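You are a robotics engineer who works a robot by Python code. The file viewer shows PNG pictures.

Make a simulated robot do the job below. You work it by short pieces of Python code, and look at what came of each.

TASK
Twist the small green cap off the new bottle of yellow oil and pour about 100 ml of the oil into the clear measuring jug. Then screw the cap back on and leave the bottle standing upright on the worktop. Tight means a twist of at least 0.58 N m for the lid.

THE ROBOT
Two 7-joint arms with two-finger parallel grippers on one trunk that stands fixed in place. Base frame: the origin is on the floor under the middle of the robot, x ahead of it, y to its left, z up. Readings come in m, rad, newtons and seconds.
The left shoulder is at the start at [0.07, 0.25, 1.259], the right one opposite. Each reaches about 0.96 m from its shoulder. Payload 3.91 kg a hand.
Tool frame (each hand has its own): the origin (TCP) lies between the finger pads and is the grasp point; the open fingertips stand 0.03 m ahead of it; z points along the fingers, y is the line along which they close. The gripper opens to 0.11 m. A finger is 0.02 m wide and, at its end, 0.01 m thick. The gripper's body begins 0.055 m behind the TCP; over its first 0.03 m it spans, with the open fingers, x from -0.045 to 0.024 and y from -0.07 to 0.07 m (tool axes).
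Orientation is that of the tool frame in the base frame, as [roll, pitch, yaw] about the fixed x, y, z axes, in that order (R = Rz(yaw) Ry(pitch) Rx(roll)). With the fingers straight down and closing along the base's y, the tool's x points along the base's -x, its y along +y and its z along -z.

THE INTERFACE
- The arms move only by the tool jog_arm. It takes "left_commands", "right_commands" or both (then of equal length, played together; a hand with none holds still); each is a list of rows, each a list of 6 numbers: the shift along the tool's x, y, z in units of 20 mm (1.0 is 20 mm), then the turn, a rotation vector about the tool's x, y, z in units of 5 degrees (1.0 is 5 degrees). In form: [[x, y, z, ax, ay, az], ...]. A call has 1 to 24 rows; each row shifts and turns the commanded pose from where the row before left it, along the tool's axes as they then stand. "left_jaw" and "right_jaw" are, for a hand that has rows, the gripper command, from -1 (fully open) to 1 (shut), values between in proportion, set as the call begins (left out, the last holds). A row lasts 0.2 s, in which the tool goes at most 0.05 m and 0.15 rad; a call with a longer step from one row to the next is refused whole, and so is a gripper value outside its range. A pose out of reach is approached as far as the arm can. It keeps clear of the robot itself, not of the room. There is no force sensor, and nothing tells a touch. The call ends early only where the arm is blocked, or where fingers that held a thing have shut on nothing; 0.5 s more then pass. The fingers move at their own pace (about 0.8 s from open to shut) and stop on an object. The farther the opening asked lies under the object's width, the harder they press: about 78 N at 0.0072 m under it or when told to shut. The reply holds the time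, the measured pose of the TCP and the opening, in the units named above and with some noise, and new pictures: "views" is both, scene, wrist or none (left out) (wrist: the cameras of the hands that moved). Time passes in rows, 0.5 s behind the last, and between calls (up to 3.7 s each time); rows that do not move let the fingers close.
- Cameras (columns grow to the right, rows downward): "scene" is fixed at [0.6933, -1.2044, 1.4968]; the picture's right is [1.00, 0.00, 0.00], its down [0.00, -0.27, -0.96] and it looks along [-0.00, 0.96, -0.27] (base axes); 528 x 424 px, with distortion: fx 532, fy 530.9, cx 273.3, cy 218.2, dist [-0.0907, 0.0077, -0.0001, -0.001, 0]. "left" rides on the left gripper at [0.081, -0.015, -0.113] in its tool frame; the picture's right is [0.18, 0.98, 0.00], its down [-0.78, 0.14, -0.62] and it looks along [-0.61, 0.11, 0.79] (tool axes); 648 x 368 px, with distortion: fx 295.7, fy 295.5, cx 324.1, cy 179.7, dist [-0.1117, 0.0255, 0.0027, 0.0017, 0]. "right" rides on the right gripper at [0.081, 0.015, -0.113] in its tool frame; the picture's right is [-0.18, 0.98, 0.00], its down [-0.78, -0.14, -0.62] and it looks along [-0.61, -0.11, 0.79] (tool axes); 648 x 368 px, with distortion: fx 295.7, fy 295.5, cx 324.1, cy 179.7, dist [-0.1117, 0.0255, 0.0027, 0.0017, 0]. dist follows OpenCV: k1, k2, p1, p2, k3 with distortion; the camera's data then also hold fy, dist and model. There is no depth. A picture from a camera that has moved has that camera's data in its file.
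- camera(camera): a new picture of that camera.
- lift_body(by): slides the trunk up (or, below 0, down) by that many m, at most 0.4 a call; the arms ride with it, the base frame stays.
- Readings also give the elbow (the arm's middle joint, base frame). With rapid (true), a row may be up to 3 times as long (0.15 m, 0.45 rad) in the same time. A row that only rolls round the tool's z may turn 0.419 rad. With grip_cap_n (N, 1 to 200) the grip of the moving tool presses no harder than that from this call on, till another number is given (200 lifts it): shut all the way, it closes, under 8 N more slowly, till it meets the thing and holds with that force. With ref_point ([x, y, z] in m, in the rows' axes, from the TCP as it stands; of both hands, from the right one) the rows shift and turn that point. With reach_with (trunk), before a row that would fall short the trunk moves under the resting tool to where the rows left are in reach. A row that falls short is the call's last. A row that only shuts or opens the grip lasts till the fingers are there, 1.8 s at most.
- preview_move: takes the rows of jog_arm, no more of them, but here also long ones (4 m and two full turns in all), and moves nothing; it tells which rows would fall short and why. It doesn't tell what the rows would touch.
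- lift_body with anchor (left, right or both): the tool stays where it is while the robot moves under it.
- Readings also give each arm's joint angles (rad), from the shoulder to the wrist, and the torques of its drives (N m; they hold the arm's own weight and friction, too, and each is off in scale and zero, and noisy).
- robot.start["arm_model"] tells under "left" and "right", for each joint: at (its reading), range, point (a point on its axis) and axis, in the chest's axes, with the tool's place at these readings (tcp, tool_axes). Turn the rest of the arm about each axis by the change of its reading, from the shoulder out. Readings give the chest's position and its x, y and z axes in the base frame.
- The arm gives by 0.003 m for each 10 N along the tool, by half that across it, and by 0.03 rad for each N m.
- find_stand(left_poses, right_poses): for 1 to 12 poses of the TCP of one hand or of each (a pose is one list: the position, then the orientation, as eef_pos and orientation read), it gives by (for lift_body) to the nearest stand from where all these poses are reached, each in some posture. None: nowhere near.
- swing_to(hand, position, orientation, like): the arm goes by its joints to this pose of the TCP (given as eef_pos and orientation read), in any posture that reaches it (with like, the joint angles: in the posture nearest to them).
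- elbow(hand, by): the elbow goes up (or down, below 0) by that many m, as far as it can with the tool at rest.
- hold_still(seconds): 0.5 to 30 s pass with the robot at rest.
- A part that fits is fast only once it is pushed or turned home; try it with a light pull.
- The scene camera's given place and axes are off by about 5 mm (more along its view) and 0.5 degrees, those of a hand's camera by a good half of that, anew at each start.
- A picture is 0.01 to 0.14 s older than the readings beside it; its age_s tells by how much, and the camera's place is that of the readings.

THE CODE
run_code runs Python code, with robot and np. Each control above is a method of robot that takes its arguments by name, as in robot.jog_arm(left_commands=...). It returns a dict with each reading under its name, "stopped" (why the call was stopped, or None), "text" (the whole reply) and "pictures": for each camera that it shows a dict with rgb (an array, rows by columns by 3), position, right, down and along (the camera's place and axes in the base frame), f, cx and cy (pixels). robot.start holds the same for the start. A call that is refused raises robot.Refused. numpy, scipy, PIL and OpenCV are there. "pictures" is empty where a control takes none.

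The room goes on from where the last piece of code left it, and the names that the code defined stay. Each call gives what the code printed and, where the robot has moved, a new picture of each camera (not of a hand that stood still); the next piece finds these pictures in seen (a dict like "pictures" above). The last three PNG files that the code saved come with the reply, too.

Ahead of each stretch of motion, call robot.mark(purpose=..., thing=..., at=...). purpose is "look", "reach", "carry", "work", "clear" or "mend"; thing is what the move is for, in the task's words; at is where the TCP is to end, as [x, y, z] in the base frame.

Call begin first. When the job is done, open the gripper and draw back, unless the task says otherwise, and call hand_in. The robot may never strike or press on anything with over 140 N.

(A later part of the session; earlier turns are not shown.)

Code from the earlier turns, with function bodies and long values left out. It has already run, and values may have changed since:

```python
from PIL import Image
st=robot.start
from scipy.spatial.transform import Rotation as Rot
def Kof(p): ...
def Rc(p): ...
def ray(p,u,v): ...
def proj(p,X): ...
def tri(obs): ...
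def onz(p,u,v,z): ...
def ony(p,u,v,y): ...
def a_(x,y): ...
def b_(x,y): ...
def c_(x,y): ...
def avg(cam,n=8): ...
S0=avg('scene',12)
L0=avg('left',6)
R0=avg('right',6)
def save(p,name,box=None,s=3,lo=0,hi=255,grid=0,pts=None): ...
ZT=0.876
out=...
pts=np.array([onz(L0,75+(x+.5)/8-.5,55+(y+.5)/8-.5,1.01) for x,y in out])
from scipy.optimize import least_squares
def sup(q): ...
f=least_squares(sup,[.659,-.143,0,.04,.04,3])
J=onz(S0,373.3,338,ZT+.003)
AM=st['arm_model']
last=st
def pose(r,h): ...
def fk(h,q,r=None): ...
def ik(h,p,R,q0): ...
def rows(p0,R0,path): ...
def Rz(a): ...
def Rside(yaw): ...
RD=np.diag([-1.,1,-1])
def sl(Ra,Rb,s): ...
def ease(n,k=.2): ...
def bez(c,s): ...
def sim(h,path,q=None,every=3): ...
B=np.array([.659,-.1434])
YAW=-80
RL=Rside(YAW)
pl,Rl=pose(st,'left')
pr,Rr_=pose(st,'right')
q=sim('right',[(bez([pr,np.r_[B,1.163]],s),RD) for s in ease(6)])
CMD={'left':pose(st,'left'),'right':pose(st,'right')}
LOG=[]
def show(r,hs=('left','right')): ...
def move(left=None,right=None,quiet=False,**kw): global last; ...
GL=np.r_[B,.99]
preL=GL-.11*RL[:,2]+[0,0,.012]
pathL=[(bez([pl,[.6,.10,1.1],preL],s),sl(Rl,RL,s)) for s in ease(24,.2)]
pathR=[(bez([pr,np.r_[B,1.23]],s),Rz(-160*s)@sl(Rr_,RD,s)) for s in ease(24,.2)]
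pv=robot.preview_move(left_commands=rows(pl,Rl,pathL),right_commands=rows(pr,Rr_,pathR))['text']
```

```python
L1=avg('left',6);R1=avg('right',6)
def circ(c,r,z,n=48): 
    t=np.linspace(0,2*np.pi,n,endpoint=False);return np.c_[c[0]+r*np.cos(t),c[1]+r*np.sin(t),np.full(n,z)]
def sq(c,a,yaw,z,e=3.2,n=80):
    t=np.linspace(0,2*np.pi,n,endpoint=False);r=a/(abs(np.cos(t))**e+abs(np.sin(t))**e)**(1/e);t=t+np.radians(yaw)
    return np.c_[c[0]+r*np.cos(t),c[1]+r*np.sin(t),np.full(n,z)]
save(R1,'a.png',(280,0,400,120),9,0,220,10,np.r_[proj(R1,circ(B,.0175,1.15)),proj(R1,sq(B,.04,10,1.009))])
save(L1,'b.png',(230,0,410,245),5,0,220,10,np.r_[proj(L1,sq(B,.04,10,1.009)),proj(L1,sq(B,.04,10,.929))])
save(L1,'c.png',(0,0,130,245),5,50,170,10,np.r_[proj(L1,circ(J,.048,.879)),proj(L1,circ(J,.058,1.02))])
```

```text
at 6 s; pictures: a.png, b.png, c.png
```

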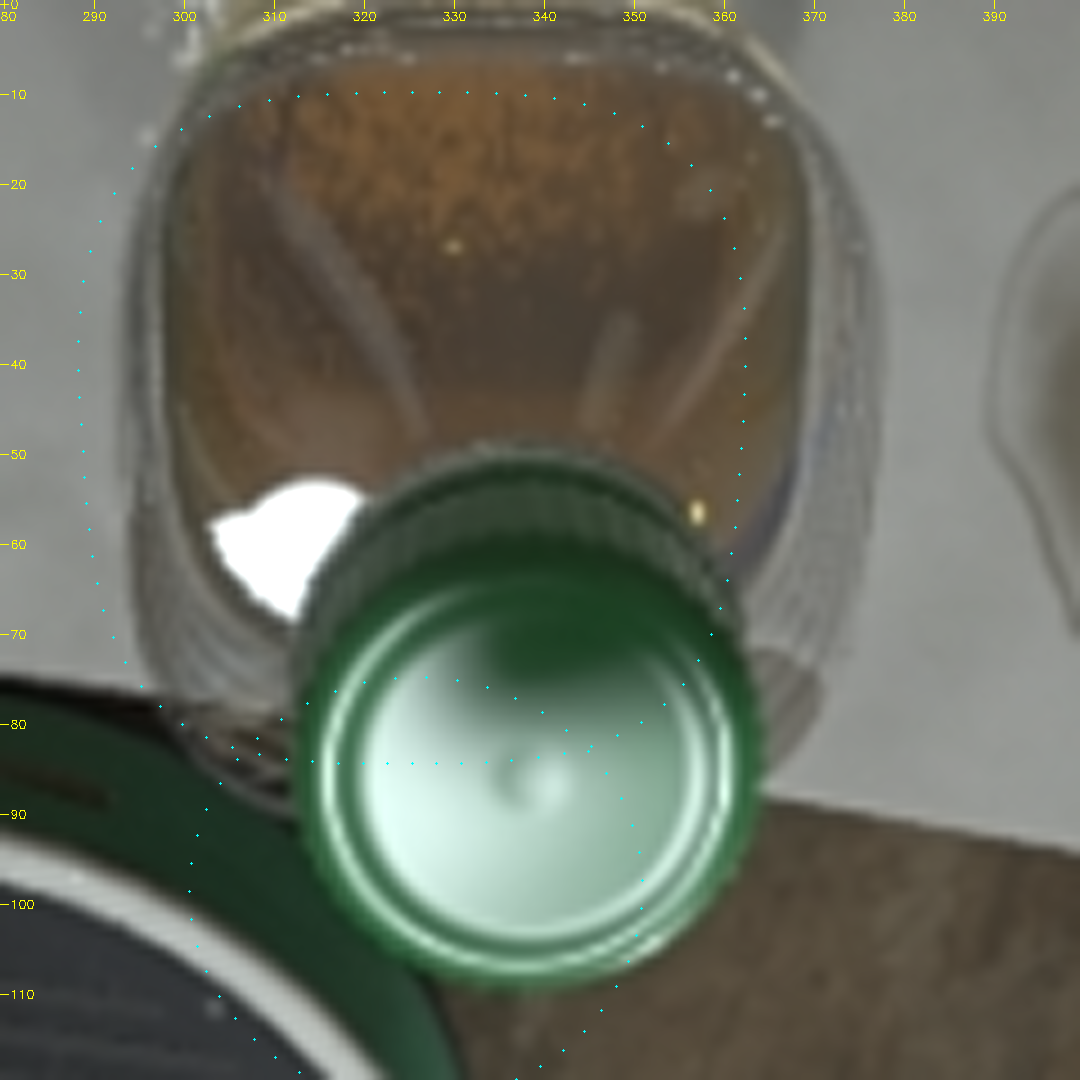

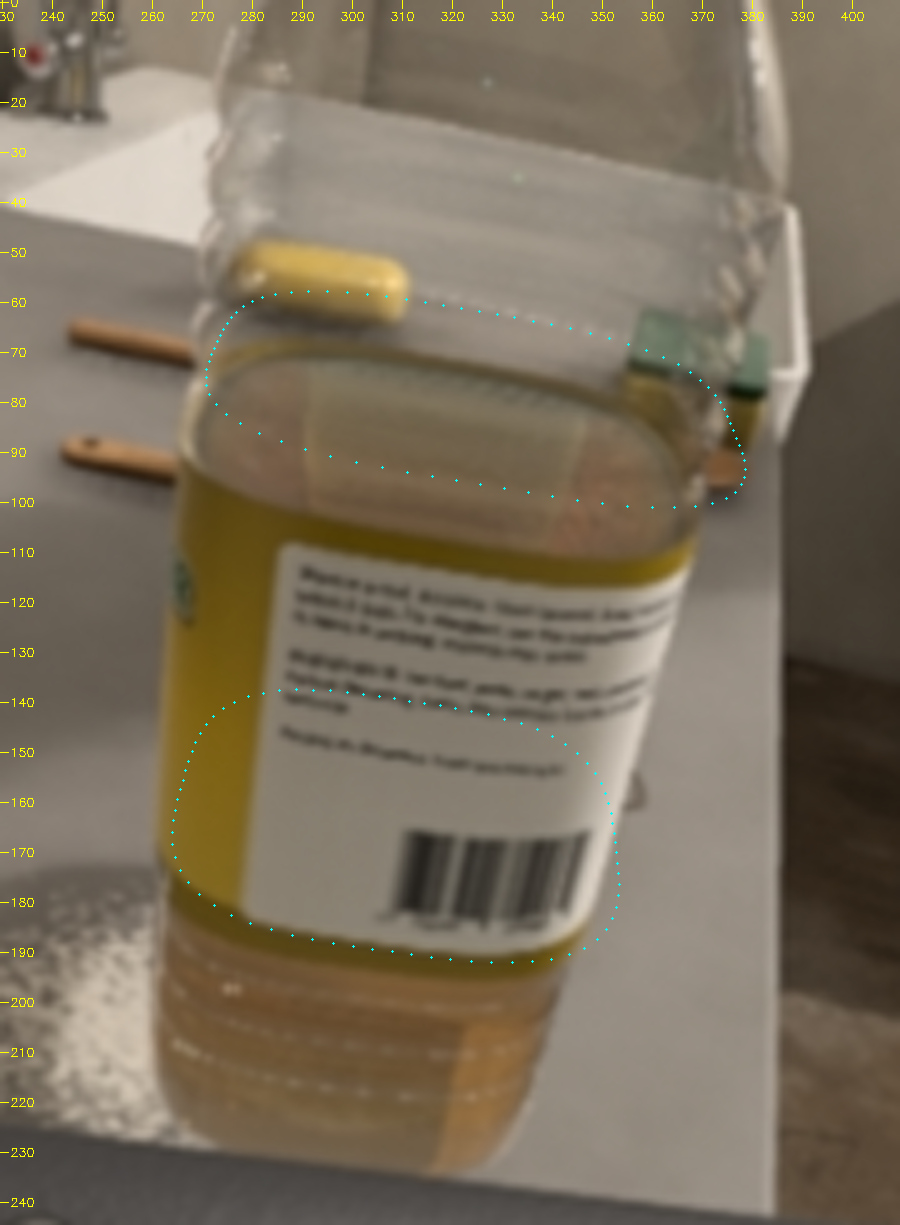

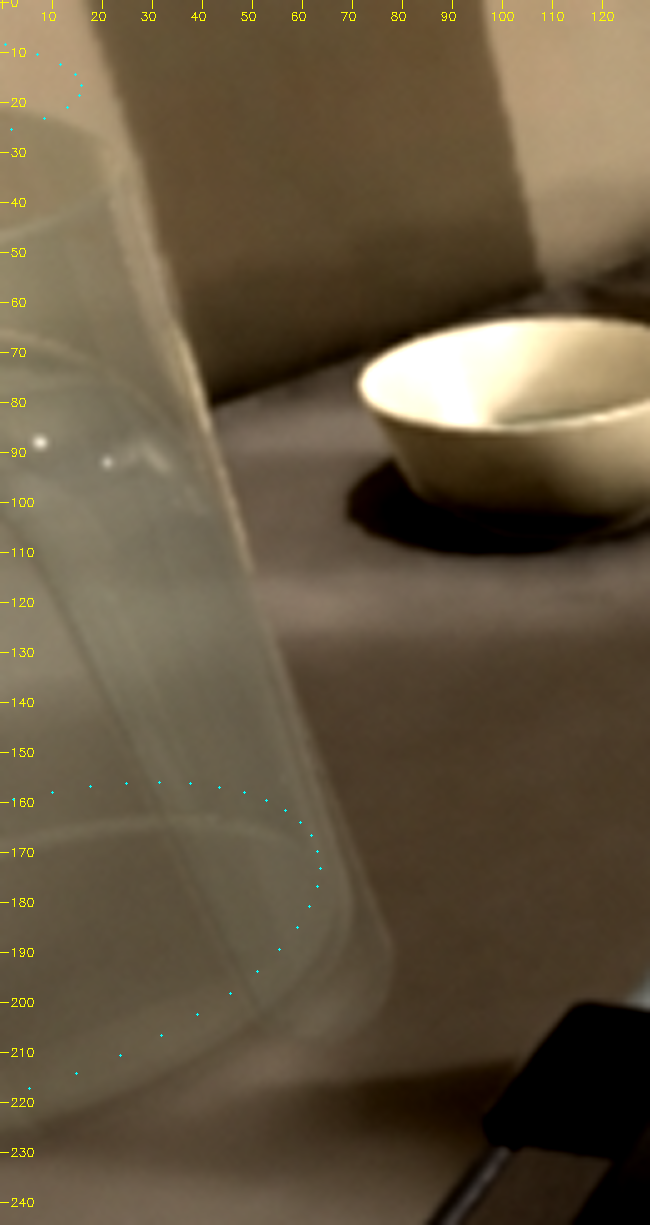

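```python
print(tri([(S0,258,241.5),(L0,97.2,158.2),(R1,338,85.6)]))
print(tri([(L0,97.2,158.2),(R1,338,85.6)]))
def tile(items,name,s=8,hw=25,cols=3):
    ims=[]
    for p,u,v in items:
        u=int(np.clip(u,hw,p['rgb'].shape[1]-hw));v=int(np.clip(v,hw,p['rgb'].shape[0]-hw))
        sub=p['rgb'][v-hw:v+hw,u-hw:u+hw]
        save(p,'/tmp/t.png',(u-hw,v-hw,u+hw,v+hw),s,float(sub.min()),float(sub.max()),10);ims.append(np.array(Image.open('/tmp/t.png')))
    while len(ims)%cols: ims.append(ims[0]*0)
    Image.fromarray(np.vstack([np.hstack(ims[i:i+cols]) for i in range(0,len(ims),cols)])).save(name)
S1=avg('scene',6)
tile([(S0,254,392),(L0,113,74),(R0,350,98),(R1,415,42)],'a.png',9,32,2)
tile([(L0,60,142),(R0,281,196),(L1,255,78),(L1,210,125),(L1,428,160),(R1,220,148),(R1,445,110),(S1,258,200),(S0,168,208)],'b.png',8,27,3)
```

```text
(array([ 0.6641, -0.1487,  1.1493]), [array([2.8, 1.1]), array([-0.9, -0.1]), array([-3.5,  7.9])])
(array([ 0.6681, -0.1508,  1.1446]), [array([0.4, 0.1]), array([0.5, 0.5])])
at 6 s; pictures: a.png, t.png, b.png
```

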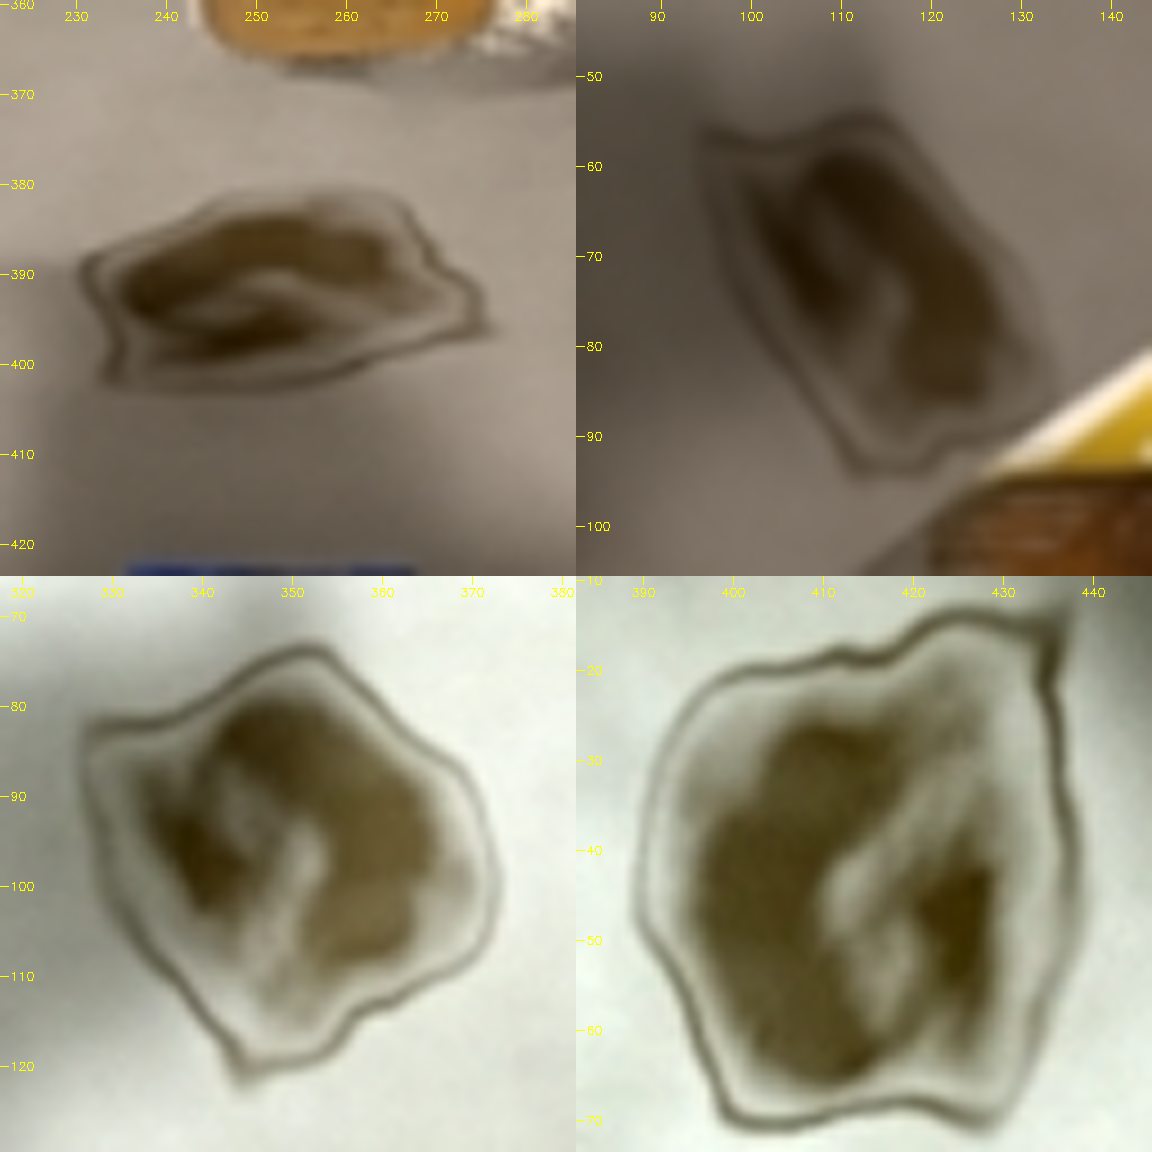

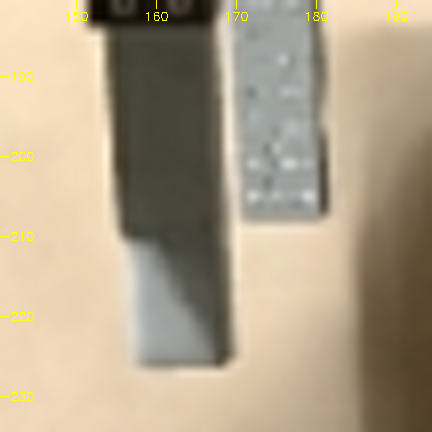

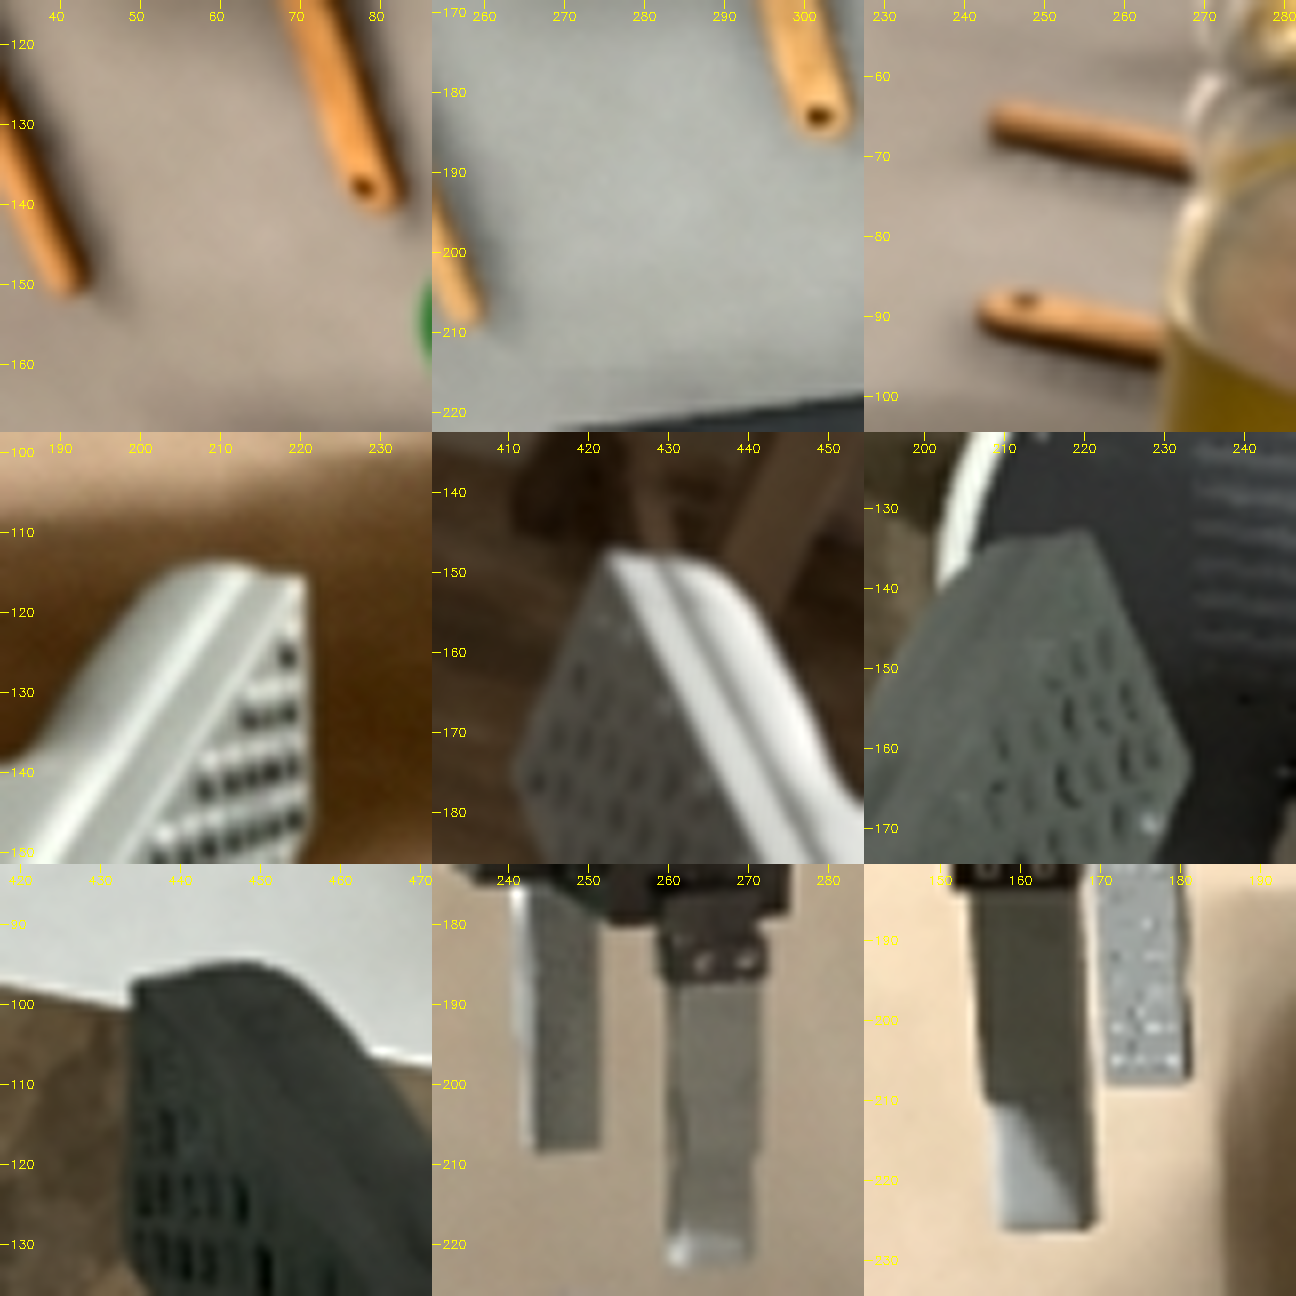

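```python
r1=last
VIEWS={'S0':('scene',S0,st),'S1':('scene',S1,r1),'L0':('left',L0,st),'R0':('right',R0,st),'L1':('left',L1,r1),'R1':('right',R1,r1)}
OBS={'cap':[('S0',258,241.5),('L0',97.2,158.2),('R1',338,85.6)],
 'stA':[('S0',275.3,396.3),('L0',111.5,93.7),('R0',344.5,121),('R1',435.5,14.5)],
 'stB':[('S0',233.5,402),('L0',94.7,56.3),('R0',327.3,82.5),('R1',428.8,70.2)],
 'stC':[('S0',252,390.8),('L0',115.8,74),('R0',351.3,96.5),('R1',411,45)],
 'hole':[('L0',77.8,137.9),('R0',301.8,183),('L1',247.6,88)],
 'spoon':[('L0',42,150.8),('R0',258.7,208.5),('L1',243.2,65.2)],
 'btn':[('S0',*a_(146,543)[1:]),('L0',*b_(827,197)[1:]),('R0',*c_(1030,118)[1:])],
 'logo':[('S0',*a_(475,500)[1:]),('L0',*b_(882,438)[1:]),('R0',*c_(1050,483)[1:])]}
FIX=[('L1','left',(.01,-.055,.03),220.7,115.3),('L1','left',(-.01,-.055,.03),221.3,147),('L1','left',(.01,.055,.03),422.5,147),('L1','left',(-.01,.055,.03),410.7,175.5),
 ('R1','right',(.01,-.055,.03),220.5,133),('R1','right',(-.01,-.055,.03),233.5,162),('R1','right',(.01,.055,.03),433.8,97.3),('R1','right',(-.01,.055,.03),433,131),
 ('S0','right',(0,.055,.03),175.6,208.2),('S0','right',(0,-.063,.03),163,226.2),('S1','right',(0,-.055,.03),247.3,208.2),('S1','right',(0,.063,.03),265.5,222.5)]
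CI={'scene':0,'left':1,'right':2}
def adj(p,e):
    q=dict(p);R=Rc(p);q['position']=np.array(p['position'])+R@e[:3];R=R@Rot.from_rotvec(e[3:]).as_matrix();q['right'],q['down'],q['along']=R.T;return q
def ba():
    global ERR,PT
    names=list(OBS);vs=list(VIEWS)
    x0=np.r_[np.zeros(18+6*len(vs)),np.concatenate([tri([(VIEWS[v][1],a,b) for v,a,b in OBS[n]])[0] for n in names])]
    def f(x,pr=False):
        E=x[:18].reshape(3,6);V=x[18:18+6*len(vs)].reshape(-1,6);X=x[18+6*len(vs):].reshape(-1,3);res=[]
        C={v:adj(VIEWS[v][1],E[CI[VIEWS[v][0]]]+(V[i] if VIEWS[v][0]!='scene' else 0)) for i,v in enumerate(vs)}
        for n,Xn in zip(names,X):
            d=[proj(C[v],Xn)[0]-[a,b] for v,a,b in OBS[n]];res+=[k/.6 for k in d]
            if pr: print(n,Xn,np.round(d,1).tolist())
        for v,h,t,a,b in FIX:
            p,R=pose(VIEWS[v][2],h);cam=VIEWS[v][0];d=proj(adj(VIEWS[v][1],E[CI[cam]]),p+R@t)[0]-[a,b];res.append(d/(.8 if cam=='scene' else 1.5))
            if pr: print(v,t,d.round(1))
        res+=[E[0]/[.005,.005,.008,.009,.009,.009],E[1]/[.003,.003,.004,.005,.005,.005],E[2]/[.003,.003,.004,.005,.005,.005],(V/[.0005,.0005,.0005,.002,.002,.002]).ravel()]
        return np.concatenate(res)
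    s=least_squares(f,x0,x_scale=.01);f(s.x,True);ERR=s.x[:18].reshape(3,6);PT=dict(zip(names,s.x[18+6*len(vs):].reshape(-1,3)));print(ERR,s.cost)
ba()
def cal(p,cam): return adj(p,ERR[CI[cam]])
for v in ['L0','L1','R0','R1']:
    cam,p,rr=VIEWS[v];a,R=pose(rr,cam);print(v,R.T@(p['position']-a),R.T@p['along'])
```

```text
cap [ 0.6619 -0.1496  1.1438] [[-0.1, 0.7], [-0.4, 0.4], [-0.2, 0.0]]
stA [ 0.6977 -0.2977  0.8692] [[0.0, 0.1], [0.1, 0.1], [-0.1, 0.3], [-0.1, 0.2]]
stB [ 0.6168 -0.317   0.8694] [[0.5, 0.1], [-0.1, 0.1], [-0.2, 0.0], [-0.3, 0.3]]
stC [ 0.6498 -0.2774  0.8689] [[-0.4, -0.2], [0.2, -0.1], [0.5, -0.4], [0.7, -0.4]]
hole [ 0.8227 -0.409   0.8792] [[0.0, -0.2], [0.0, 0.0], [-0.1, -0.1]]
spoon [ 0.8806 -0.5268  0.8777] [[0.1, -0.1], [-0.1, 0.1], [0.1, -0.0]]
btn [0.5772 0.0648 0.8899] [[-0.1, -0.1], [0.0, 0.3], [-0.1, -0.2]]
logo [0.7527 0.1221 0.8883] [[0.2, -0.2], [0.0, -0.2], [-0.1, -0.1]]
L1 (0.01, -0.055, 0.03) [ 0.5 -0.7]
L1 (-0.01, -0.055, 0.03) [ 0.7 -0.1]
L1 (0.01, 0.055, 0.03) [ 0.2 -0.2]
L1 (-0.01, 0.055, 0.03) [-0.4 -0.4]
R1 (0.01, -0.055, 0.03) [ 0.7 -1. ]
R1 (-0.01, -0.055, 0.03) [0.8 0.5]
R1 (0.01, 0.055, 0.03) [-0.2 -0.2]
R1 (-0.01, 0.055, 0.03) [-0.7  1.4]
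S0 (0, 0.055, 0.03) [-0.2 -0.5]
S0 (0, -0.063, 0.03) [ 0.  -0.4]
S1 (0, -0.055, 0.03) [0.2 0. ]
S1 (0, 0.063, 0.03) [-0.1  0.2]
[[ 0.0003  0.0007 -0.0026 -0.0051  0.0034  0.0029]
 [ 0.0034 -0.0058 -0.0014  0.0014 -0.001  -0.0004]
 [-0.0014  0.0025  0.0101  0.0003  0.0001 -0.0004]] 13.435347923052959
L0 [ 0.0815 -0.0152 -0.1113] [-0.6058  0.1093  0.7881]
L1 [ 0.078  -0.0156 -0.1119] [-0.605   0.1058  0.7891]
R0 [ 0.0808  0.0145 -0.113 ] [-0.6063 -0.1099  0.7876]
R1 [ 0.0814  0.0143 -0.1133] [-0.6047 -0.1068  0.7893]
at 6 s; pictures: none, as the robot has not moved
```

```python
print(robot.camera(camera='left')['text'])
print(r1['text'])
def ez(box,s,l): return [(box[0]+(x+.5)/s-.5,box[1]+(y+.5)/s-.5) for x,y in l]
oL0=ez((75,55),8,out)
oL1=ez((230,0),5,[(182,440),(190,467),(240,495),(320,519),(420,538),(520,553),(600,561),(660,556),(690,538),(697,490),(680,440),(640,400),(560,375),(460,352),(360,338),(280,342),(220,365),(195,400)])
oR1=ez((280,0),9,[(160,300),(162,450),(190,540),(240,605),(165,200),(812,250),(810,400),(795,490)])
def secfit(q,pr=False):
    res=[]
    for p,cam,o,w in [(L0,'left',oL0,.5),(L1,'left',oL1,1),(R1,'right',oR1,1)]:
        pts=np.array([onz(cal(p,cam),u,v,q[6]) for u,v in o])
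        c,s=np.cos(q[2]),np.sin(q[2]);d=pts[:,:2]-q[:2];x=d@[c,s];y=d@[-s,c]
        e=((abs(x/q[3])**q[5]+abs(y/q[4])**q[5])**(1/q[5])-1)*40;res.append(w*e)
        if pr: print(e.round(1))
    return np.concatenate(res)
f=least_squares(secfit,[.662,-.149,.17,.04,.04,3,1.002],x_scale=[.01,.01,.1,.01,.01,1,.01]);secfit(f.x,True);print(f.x,np.degrees(f.x[2]))
Sc=cal(S0,'scene')
for nm,(u,v) in dict(captop=(258,242),capbot=(258,250),ringbot=(258,252.5),shoulder=(258,281),oil=(259,302.5)).items(): print(nm,ony(Sc,u,v,-0.1496))
print(onz(Sc,373.3,338,.873))
```

```text
taken
time_s: 6.2
left_eef_pos: [0.6377, -0.0345, 1.0035]
left_orientation: [-0.967, -1.568, 2.71]
left_gripper_width: 0.1098
left_joint angles: [0.867, 0.492, -1.175, 1.471, -0.525, 0.531, -1.669]
left_joint torques: [21.64, 1.64, 7.95, 5.34, 0.45, 0.06, -0.04]
left_elbow: [0.3499, 0.422, 1.0304]
right_eef_pos: [0.6573, -0.1427, 1.2319]
right_orientation: [-3.139, 0.001, 0.348]
right_gripper_width: 0.1101
right_joint angles: [1.976, 0.483, -1.775, 1.403, -1.22, 1.62, 0.543]
right_joint torques: [27.03, -0.62, 9.16, -3.63, -0.08, 0.11, 0.03]
right_elbow: [0.4059, -0.4174, 1.3997]
left joints allow a turn about the tool's z of: [1.745, -5.76]
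right joints allow a turn about the tool's z of: [2.793, -3.491]
trunk travel left (down, up): [-0.694, 0.246]
chest position: [0.0053, -0.0007, 1.2596]
chest axes: [[1.0, 0.0, -0.0043], [0.0, 1.0, 0.0], [0.0043, 0.0, 1.0]]
[-0.8 -0.8  0.1  1.1  3.8  5.4  4.9  4.8  3.1  0.6  0.2  0.7 -0.3 -3.5
 -3.2 -2.3 -1.2 -1.6]
[ 0.2  1.4  1.2  1.2  1.2  0.7  0.7  0.6  0.2  0.2  0.4  2.5  1.2  2.7
  1.5 -1.5 -0.8 -0.4]
[-2.5 -2.2 -3.4 -4.3 -1.9 -1.9 -1.2 -1.5]
[ 0.6613 -0.1499  0.1512  0.0398  0.0405  3.0975  1.0052] 8.662845887867924
captop [ 0.6622 -0.1496  1.1442]
capbot [ 0.662  -0.1496  1.1264]
ringbot [ 0.662  -0.1496  1.1209]
shoulder [ 0.6613 -0.1496  1.056 ]
oil [ 0.663  -0.1496  1.0056]
[ 0.9339 -0.0686  0.873 ]
at 6 s; pictures: none, as the robot has not moved
```

```python
print(seen['left']['position'],L1['position'],[robot.camera(camera='left')['pictures']['left']['position'] for i in range(3)])
print(seen['right']['position'],R1['position'],[robot.camera(camera='right')['pictures']['right']['position'] for i in range(3)])
print(CMD['left'][0]+CMD['left'][1]@[.081,-.015,-.113],CMD['right'][0]+CMD['right'][1]@[.081,.015,-.113])
for rr in (st,r1):
  for h in ('left','right'): print(h,fk(h,rr[h+'_joint angles'],rr)[0],rr[h+'_eef_pos'])
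```

```text
[0.6337 0.0785 1.0814] [0.6337 0.0785 1.0814] [array([0.6337, 0.0785, 1.0814]), array([0.6337, 0.0785, 1.0814]), array([0.6337, 0.0785, 1.0814])]
[ 0.7389 -0.1286  1.3451] [ 0.7389 -0.1286  1.3451] [array([ 0.7389, -0.1286,  1.3451]), array([ 0.7389, -0.1286,  1.3451]), array([ 0.7389, -0.1286,  1.3451])]
[0.635  0.0788 1.083 ] [ 0.7402 -0.1298  1.343 ]
left [0.4754 0.1415 1.3615] [0.4807, 0.1415, 1.3599]
right [ 0.5057 -0.3005  1.2758] [0.5113, -0.3016, 1.2745]
left [ 0.6349 -0.0355  1.004 ] [0.6377, -0.0345, 1.0035]
right [ 0.653  -0.1427  1.2351] [0.6573, -0.1427, 1.2319]
at 6 s; pictures: none, as the robot has not moved
```

```python
B=np.array([.6617,-.1497]);YAW=-81;RL=Rside(YAW);GL=np.r_[B,.985];ZT=.870
def lin(h,p1,R1_,n,k=.25):
    p0,R0_=CMD[h];return [(p0+(np.array(p1)-p0)*s,sl(R0_,R1_,s)) for s in ease(n,k)]
def fl(v): return [float(x) for x in v]
robot.mark(purpose='reach',thing='bottle of yellow oil and its green cap',at=fl(GL))
r2=move(lin('left',GL,RL,20),lin('right',np.r_[B,1.19],Rz(-285)@RD,20,.2))
L2=avg('left',4);R2=avg('right',4);S2=avg('scene',6)
save(R2,'a.png',(260,20,400,180),6,0,220,10,np.r_[proj(cal(R2,'right'),circ(B,.0175,1.144)),proj(cal(R2,'right'),sq(B,.04,9,1.005))])
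save(L2,'b.png',(130,0,520,260),3,0,220,20,np.r_[proj(cal(L2,'left'),sq(B,.04,9,1.005)),proj(cal(L2,'left'),sq(B,.04,9,.925))])
```

```text
t 10.5 stopped None
left [ 0.6617 -0.1506  0.9867] dp mm [ 0.  -0.9  1.7] drot deg [-0.03 -0.03 -0.22] w 0.1098 
   q [0.918, 0.218, -1.218, 1.218, -0.538, 0.513, -1.71] tq [23.55, -2.35, 6.88, 6.32, 0.45, 0.13, 0.03]
right [ 0.6588 -0.1473  1.191 ] dp mm [-2.9  2.4  1. ] drot deg [ 0.09 -0.12 -0.2 ] w 0.1101 
   q [2.072, 0.459, -2.032, 1.442, -1.098, 1.422, 2.679] tq [26.43, -1.75, 8.41, -4.6, 0.08, 0.02, 0.02]
at 10 s; pictures: scene, right, left, a.png, b.png
```

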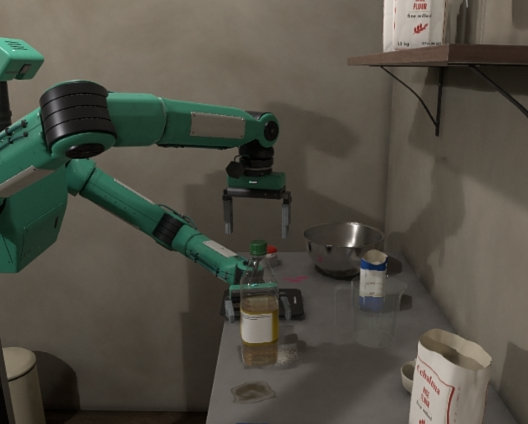

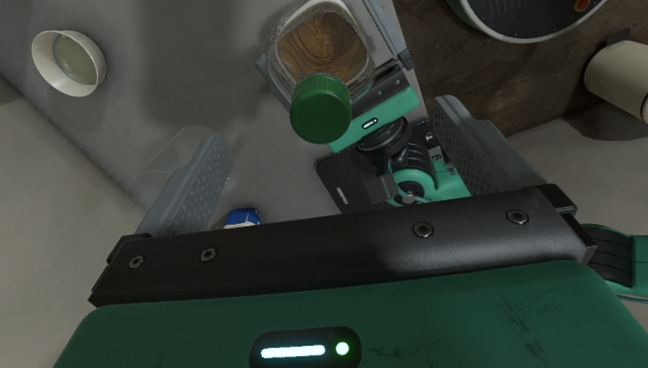

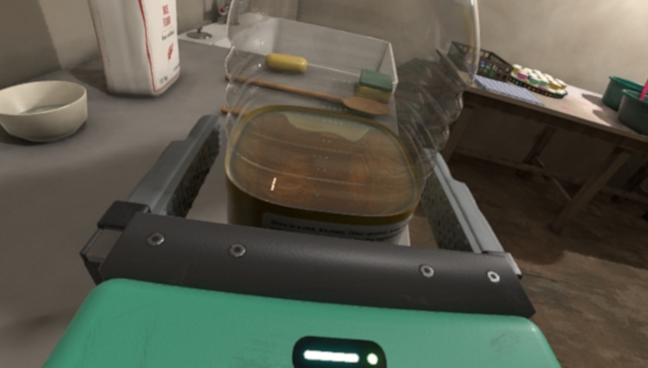

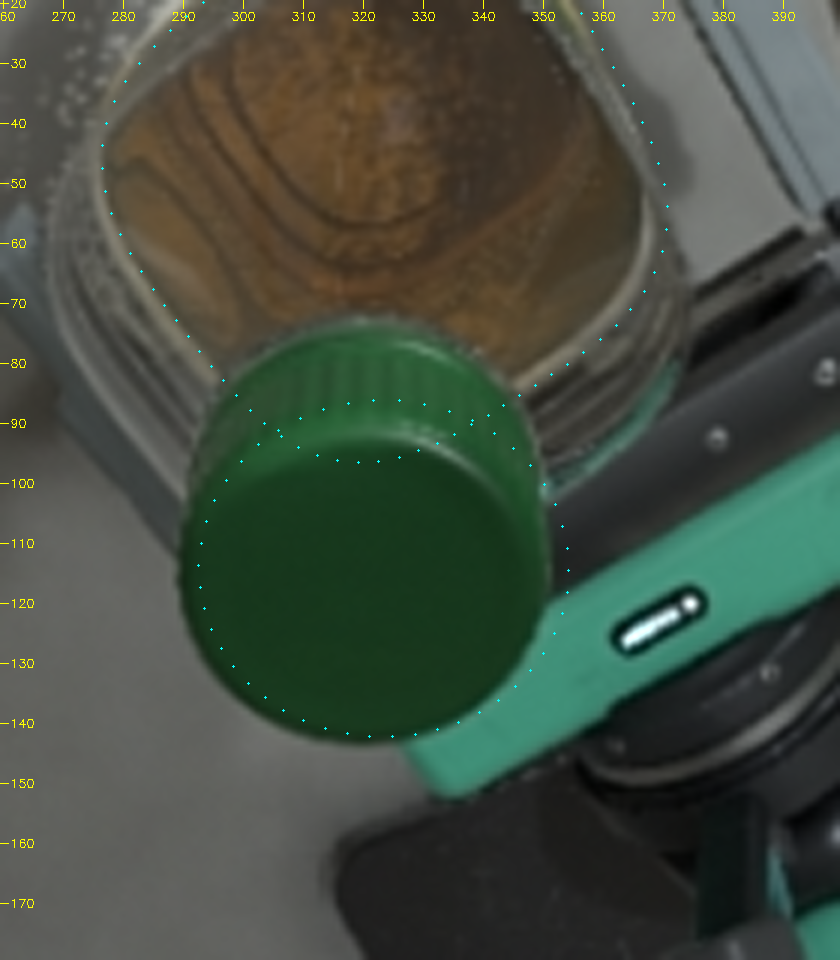

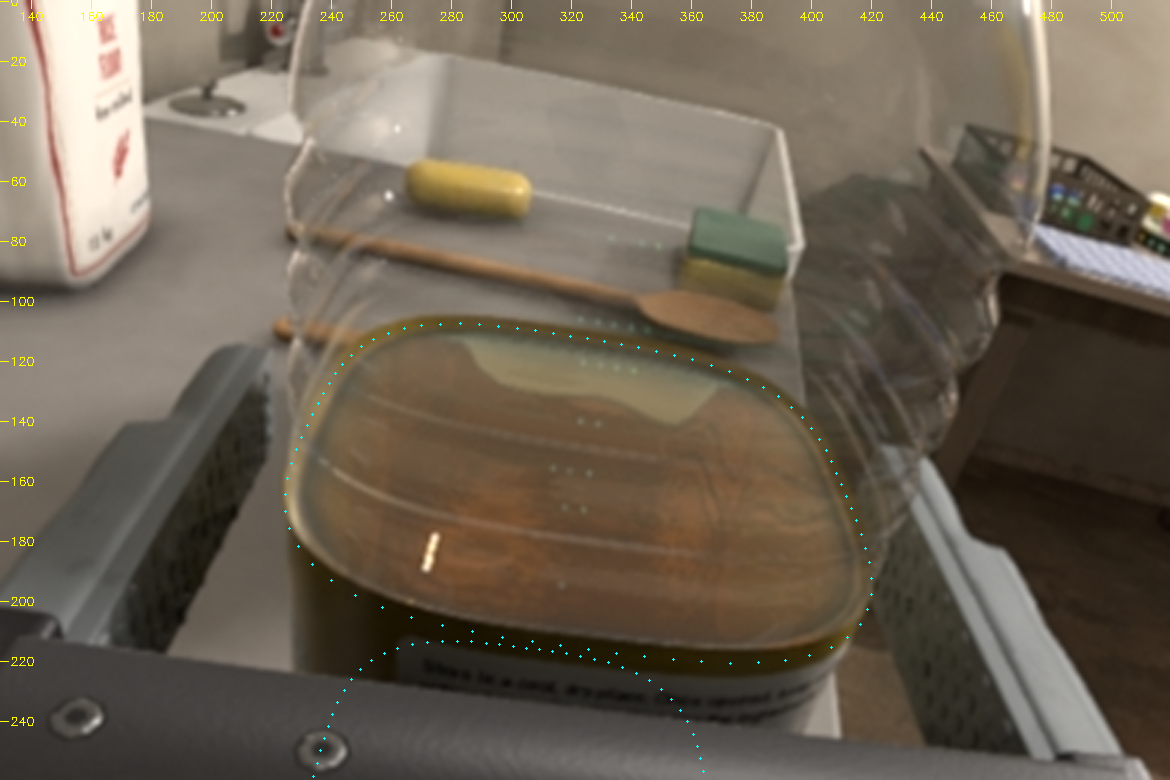

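```python
robot.mark(purpose='reach',thing='bottle of yellow oil',at=fl(GL))
r3=move([CMD['left']],None,left_jaw=1,grip_cap_n=35)
L3=avg('left',4);R3=avg('right',4);S3=avg('scene',8)
def greenfit(p,cam,z,box,hcap=.023,thr=8):
    im=p['rgb'].astype(np.float32);g=im[...,1]-(im[...,0]+im[...,2])/2
    return g
print(R2['position'],R3['position'],CMD['right'][0]+CMD['right'][1]@[.081,.015,-.113])
save(R3,'a.png',(270,60,370,160),10,0,160,10,np.r_[proj(cal(R3,'right'),circ(B,.0175,1.143)),proj(cal(R3,'right'),circ(B,.0175,1.121))])
save(S3,'b.png',(210,180,310,330),7,0,160,10)
save(R3,'c.png',(90,100,260,230),7,30,140,10,np.r_[proj(cal(R3,'right'),circ([.934,-.0686],.048,.873)),proj(cal(R3,'right'),circ([.934,-.0686],.058,1.01))])
```

```text
t 13.2 stopped None
left [ 0.6619 -0.1507  0.987 ] dp mm [ 0.2 -1.   2. ] drot deg [ 0.01 -0.1  -0.1 ] w 0.0764 
   q [0.92, 0.218, -1.22, 1.218, -0.539, 0.511, -1.707] tq [23.63, -2.2, 6.39, 6.19, 0.24, -0.1, 0.07]
right [ 0.6587 -0.1476  1.1911] dp mm [-3.   2.1  1.1] drot deg [ 0.09 -0.12 -0.08] w 0.1101 
   q [2.072, 0.459, -2.032, 1.442, -1.098, 1.422, 2.677] tq [26.89, -1.56, 8.54, -4.51, -0.07, 0.12, -0.01]
[ 0.6246 -0.2235  1.3041] [ 0.6246 -0.224   1.3041] [ 0.6262 -0.2241  1.303 ]
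at 13 s; pictures: scene, left, a.png, b.png, c.png
```

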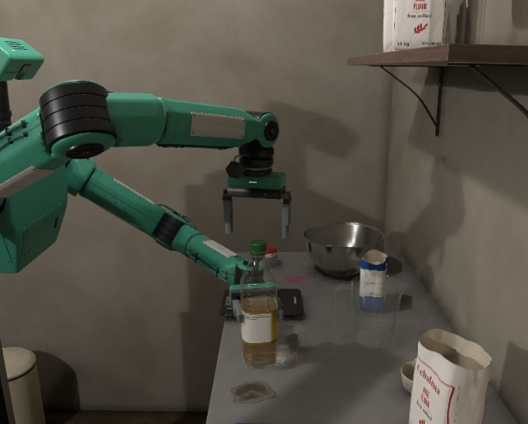

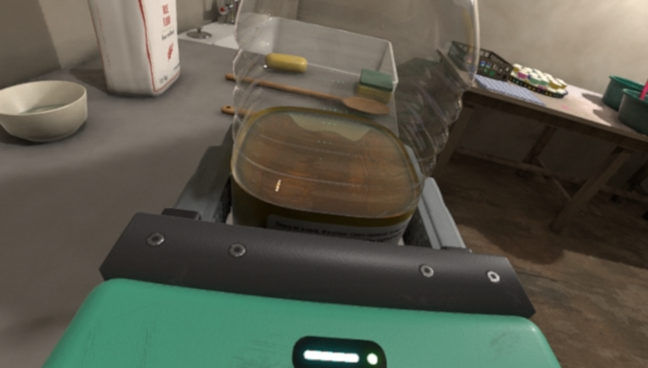

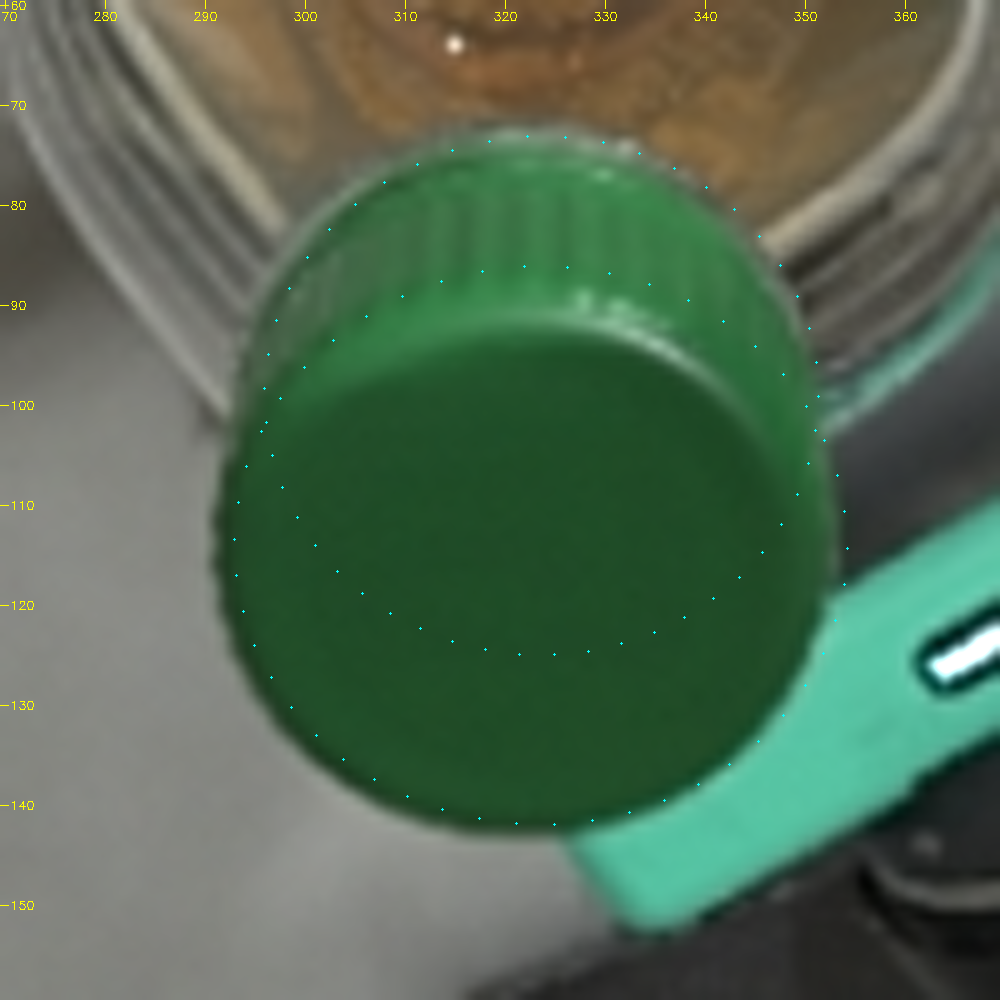

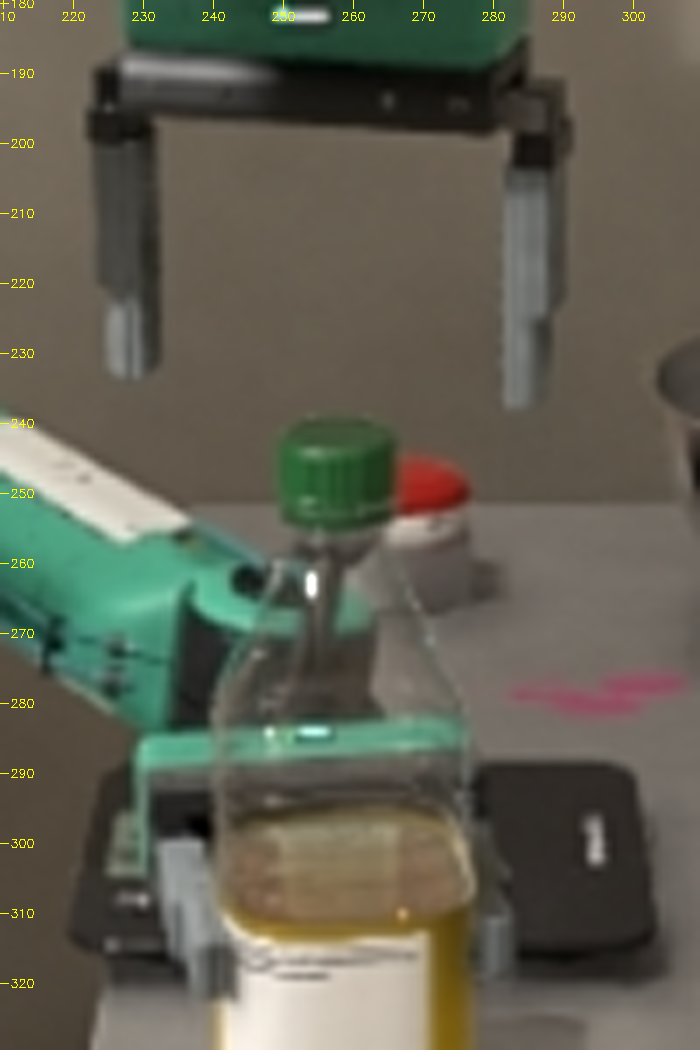

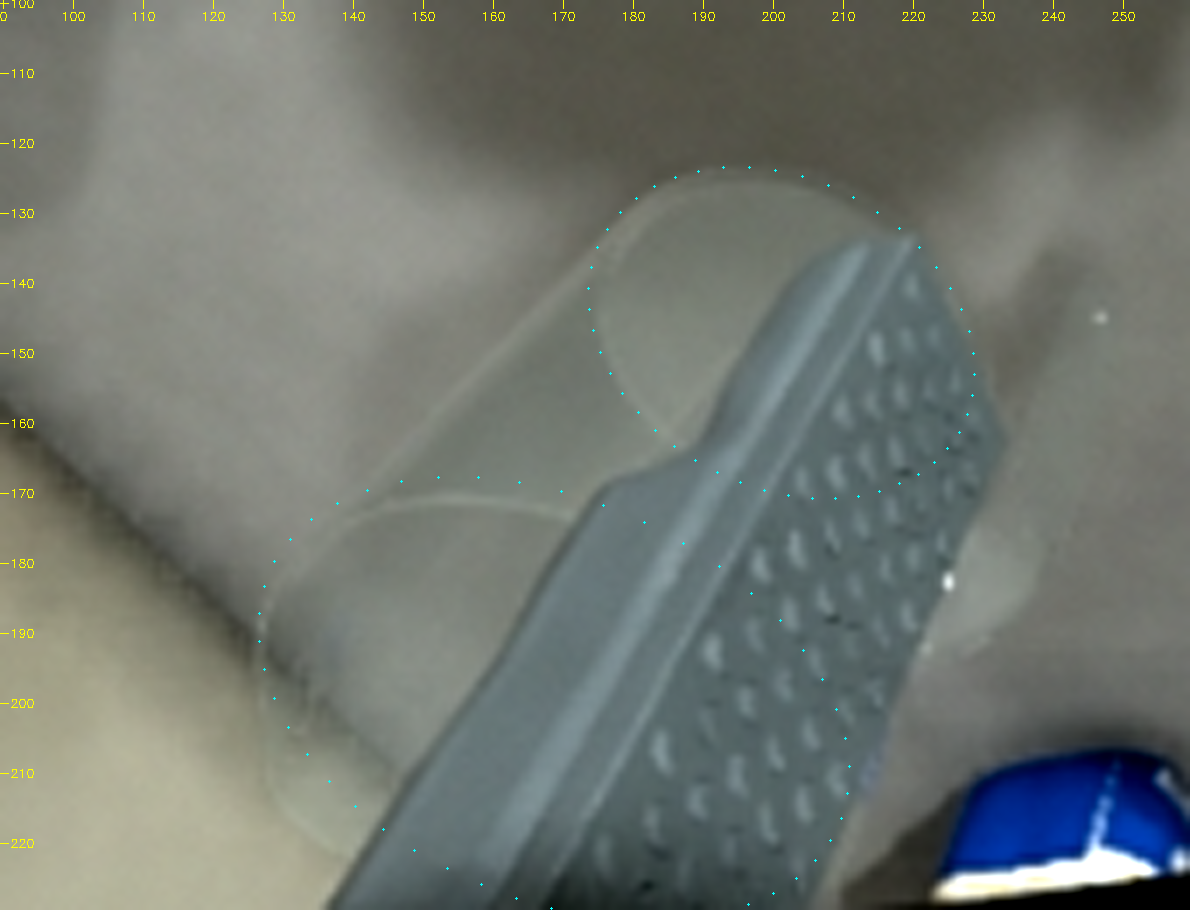

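```python
def toolpose(p,cam):
    # tool pose implied by a hand camera's given place
    Rm,tm=MOUNT[cam];R=Rc(p)@Rm.T;R=Rot.from_matrix(R).as_matrix();return np.array(p['position'])-R@tm,R
MOUNT={}
for cam,l in dict(left=[(L0,st),(L1,r1),(L2,r2),(L3,r3)],right=[(R0,st),(R1,r1),(R2,r2),(R3,r3)]).items():
    Rs=[pose(rr,cam)[1].T@Rc(p) for p,rr in l];ts=[pose(rr,cam)[1].T@(p['position']-pose(rr,cam)[0]) for p,rr in l]
    print(np.array(ts));MOUNT[cam]=(Rot.from_matrix(Rs).mean().as_matrix(),np.array([.081,-.015 if cam=='left' else .015,-.113]))
print(toolpose(R3,'right')[0],toolpose(R2,'right')[0],toolpose(L3,'left')[0])
VIEWS.update({'R2':('right',R2,r2),'S3':('scene',S3,r3)})
c0=proj(cal(R3,'right'),np.r_[B,1.143])[0]
print(onz(cal(R3,'right'),c0[0]-1.5,c0[1]+1,1.143))
p,R=pose(r3,'right')
for t in [(.01,.055,.03),(-.01,.055,.03),(.01,-.055,.03),(-.01,-.055,.03)]: print(t,proj(cal(S3,'scene'),p+R@t))
print(ony(cal(S3,'scene'),257.7,242,B[1]))
```

```text
[[ 0.0815 -0.0152 -0.1113]
 [ 0.078  -0.0156 -0.1119]
 [ 0.0805 -0.0149 -0.1133]
 [ 0.0806 -0.0151 -0.1131]]
[[ 0.0808  0.0145 -0.113 ]
 [ 0.0814  0.0143 -0.1133]
 [ 0.0823  0.0129 -0.1133]
 [ 0.0824  0.0129 -0.1132]]
[ 0.6604 -0.1495  1.1913] [ 0.6606 -0.1491  1.1913] [ 0.6618 -0.1506  0.9867]
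[ 0.6628 -0.1495  1.143 ]
(0.01, 0.055, 0.03) [[229.8086 233.4578]]
(-0.01, 0.055, 0.03) [[232.9464 230.7138]]
(0.01, -0.055, 0.03) [[280.6435 237.4789]]
(-0.01, -0.055, 0.03) [[283.0109 234.5973]]
[ 0.6616 -0.1497  1.1442]
at 13 s; pictures: none, as the robot has not moved
```

```python
GC=np.array([.6640,-.1501,1.157]);YC=-285
robot.mark(purpose='reach',thing='small green cap',at=fl(GC))
move(None,lin('right',GC,Rz(YC-10)@RD,6),right_jaw=0.0,quiet=True);YC-=10
r4=move(None,[CMD['right']],right_jaw=1,grip_cap_n=200)
R4=avg('right',4);S4=avg('scene',8);L4=avg('left',2)
save(S4,'a.png',(220,200,300,280),11,0,160,10)
save(R4,'b.png',(260,70,400,210),6,0,160,10)
```

```text
t 15.5 stopped None
left [ 0.6619 -0.1506  0.987 ] dp mm [ 0.2 -0.9  2. ] drot deg [-0.01 -0.16  0.01] w 0.0764 
   q [0.92, 0.218, -1.218, 1.218, -0.539, 0.511, -1.707] tq [22.81, -1.2, 6.86, 5.53, 0.34, -0.1, 0.06]
right [ 0.6624 -0.1492  1.1565] dp mm [-1.6  0.9 -0.5] drot deg [-0.14 -0.29 -0.11] w 0.035 
   q [2.044, 0.454, -2.072, 1.459, -1.119, 1.36, 2.859] tq [27.23, -1.45, 8.72, -3.82, 0.17, 0.15, 0.03]
at 16 s; pictures: scene, right, left, a.png, b.png
```

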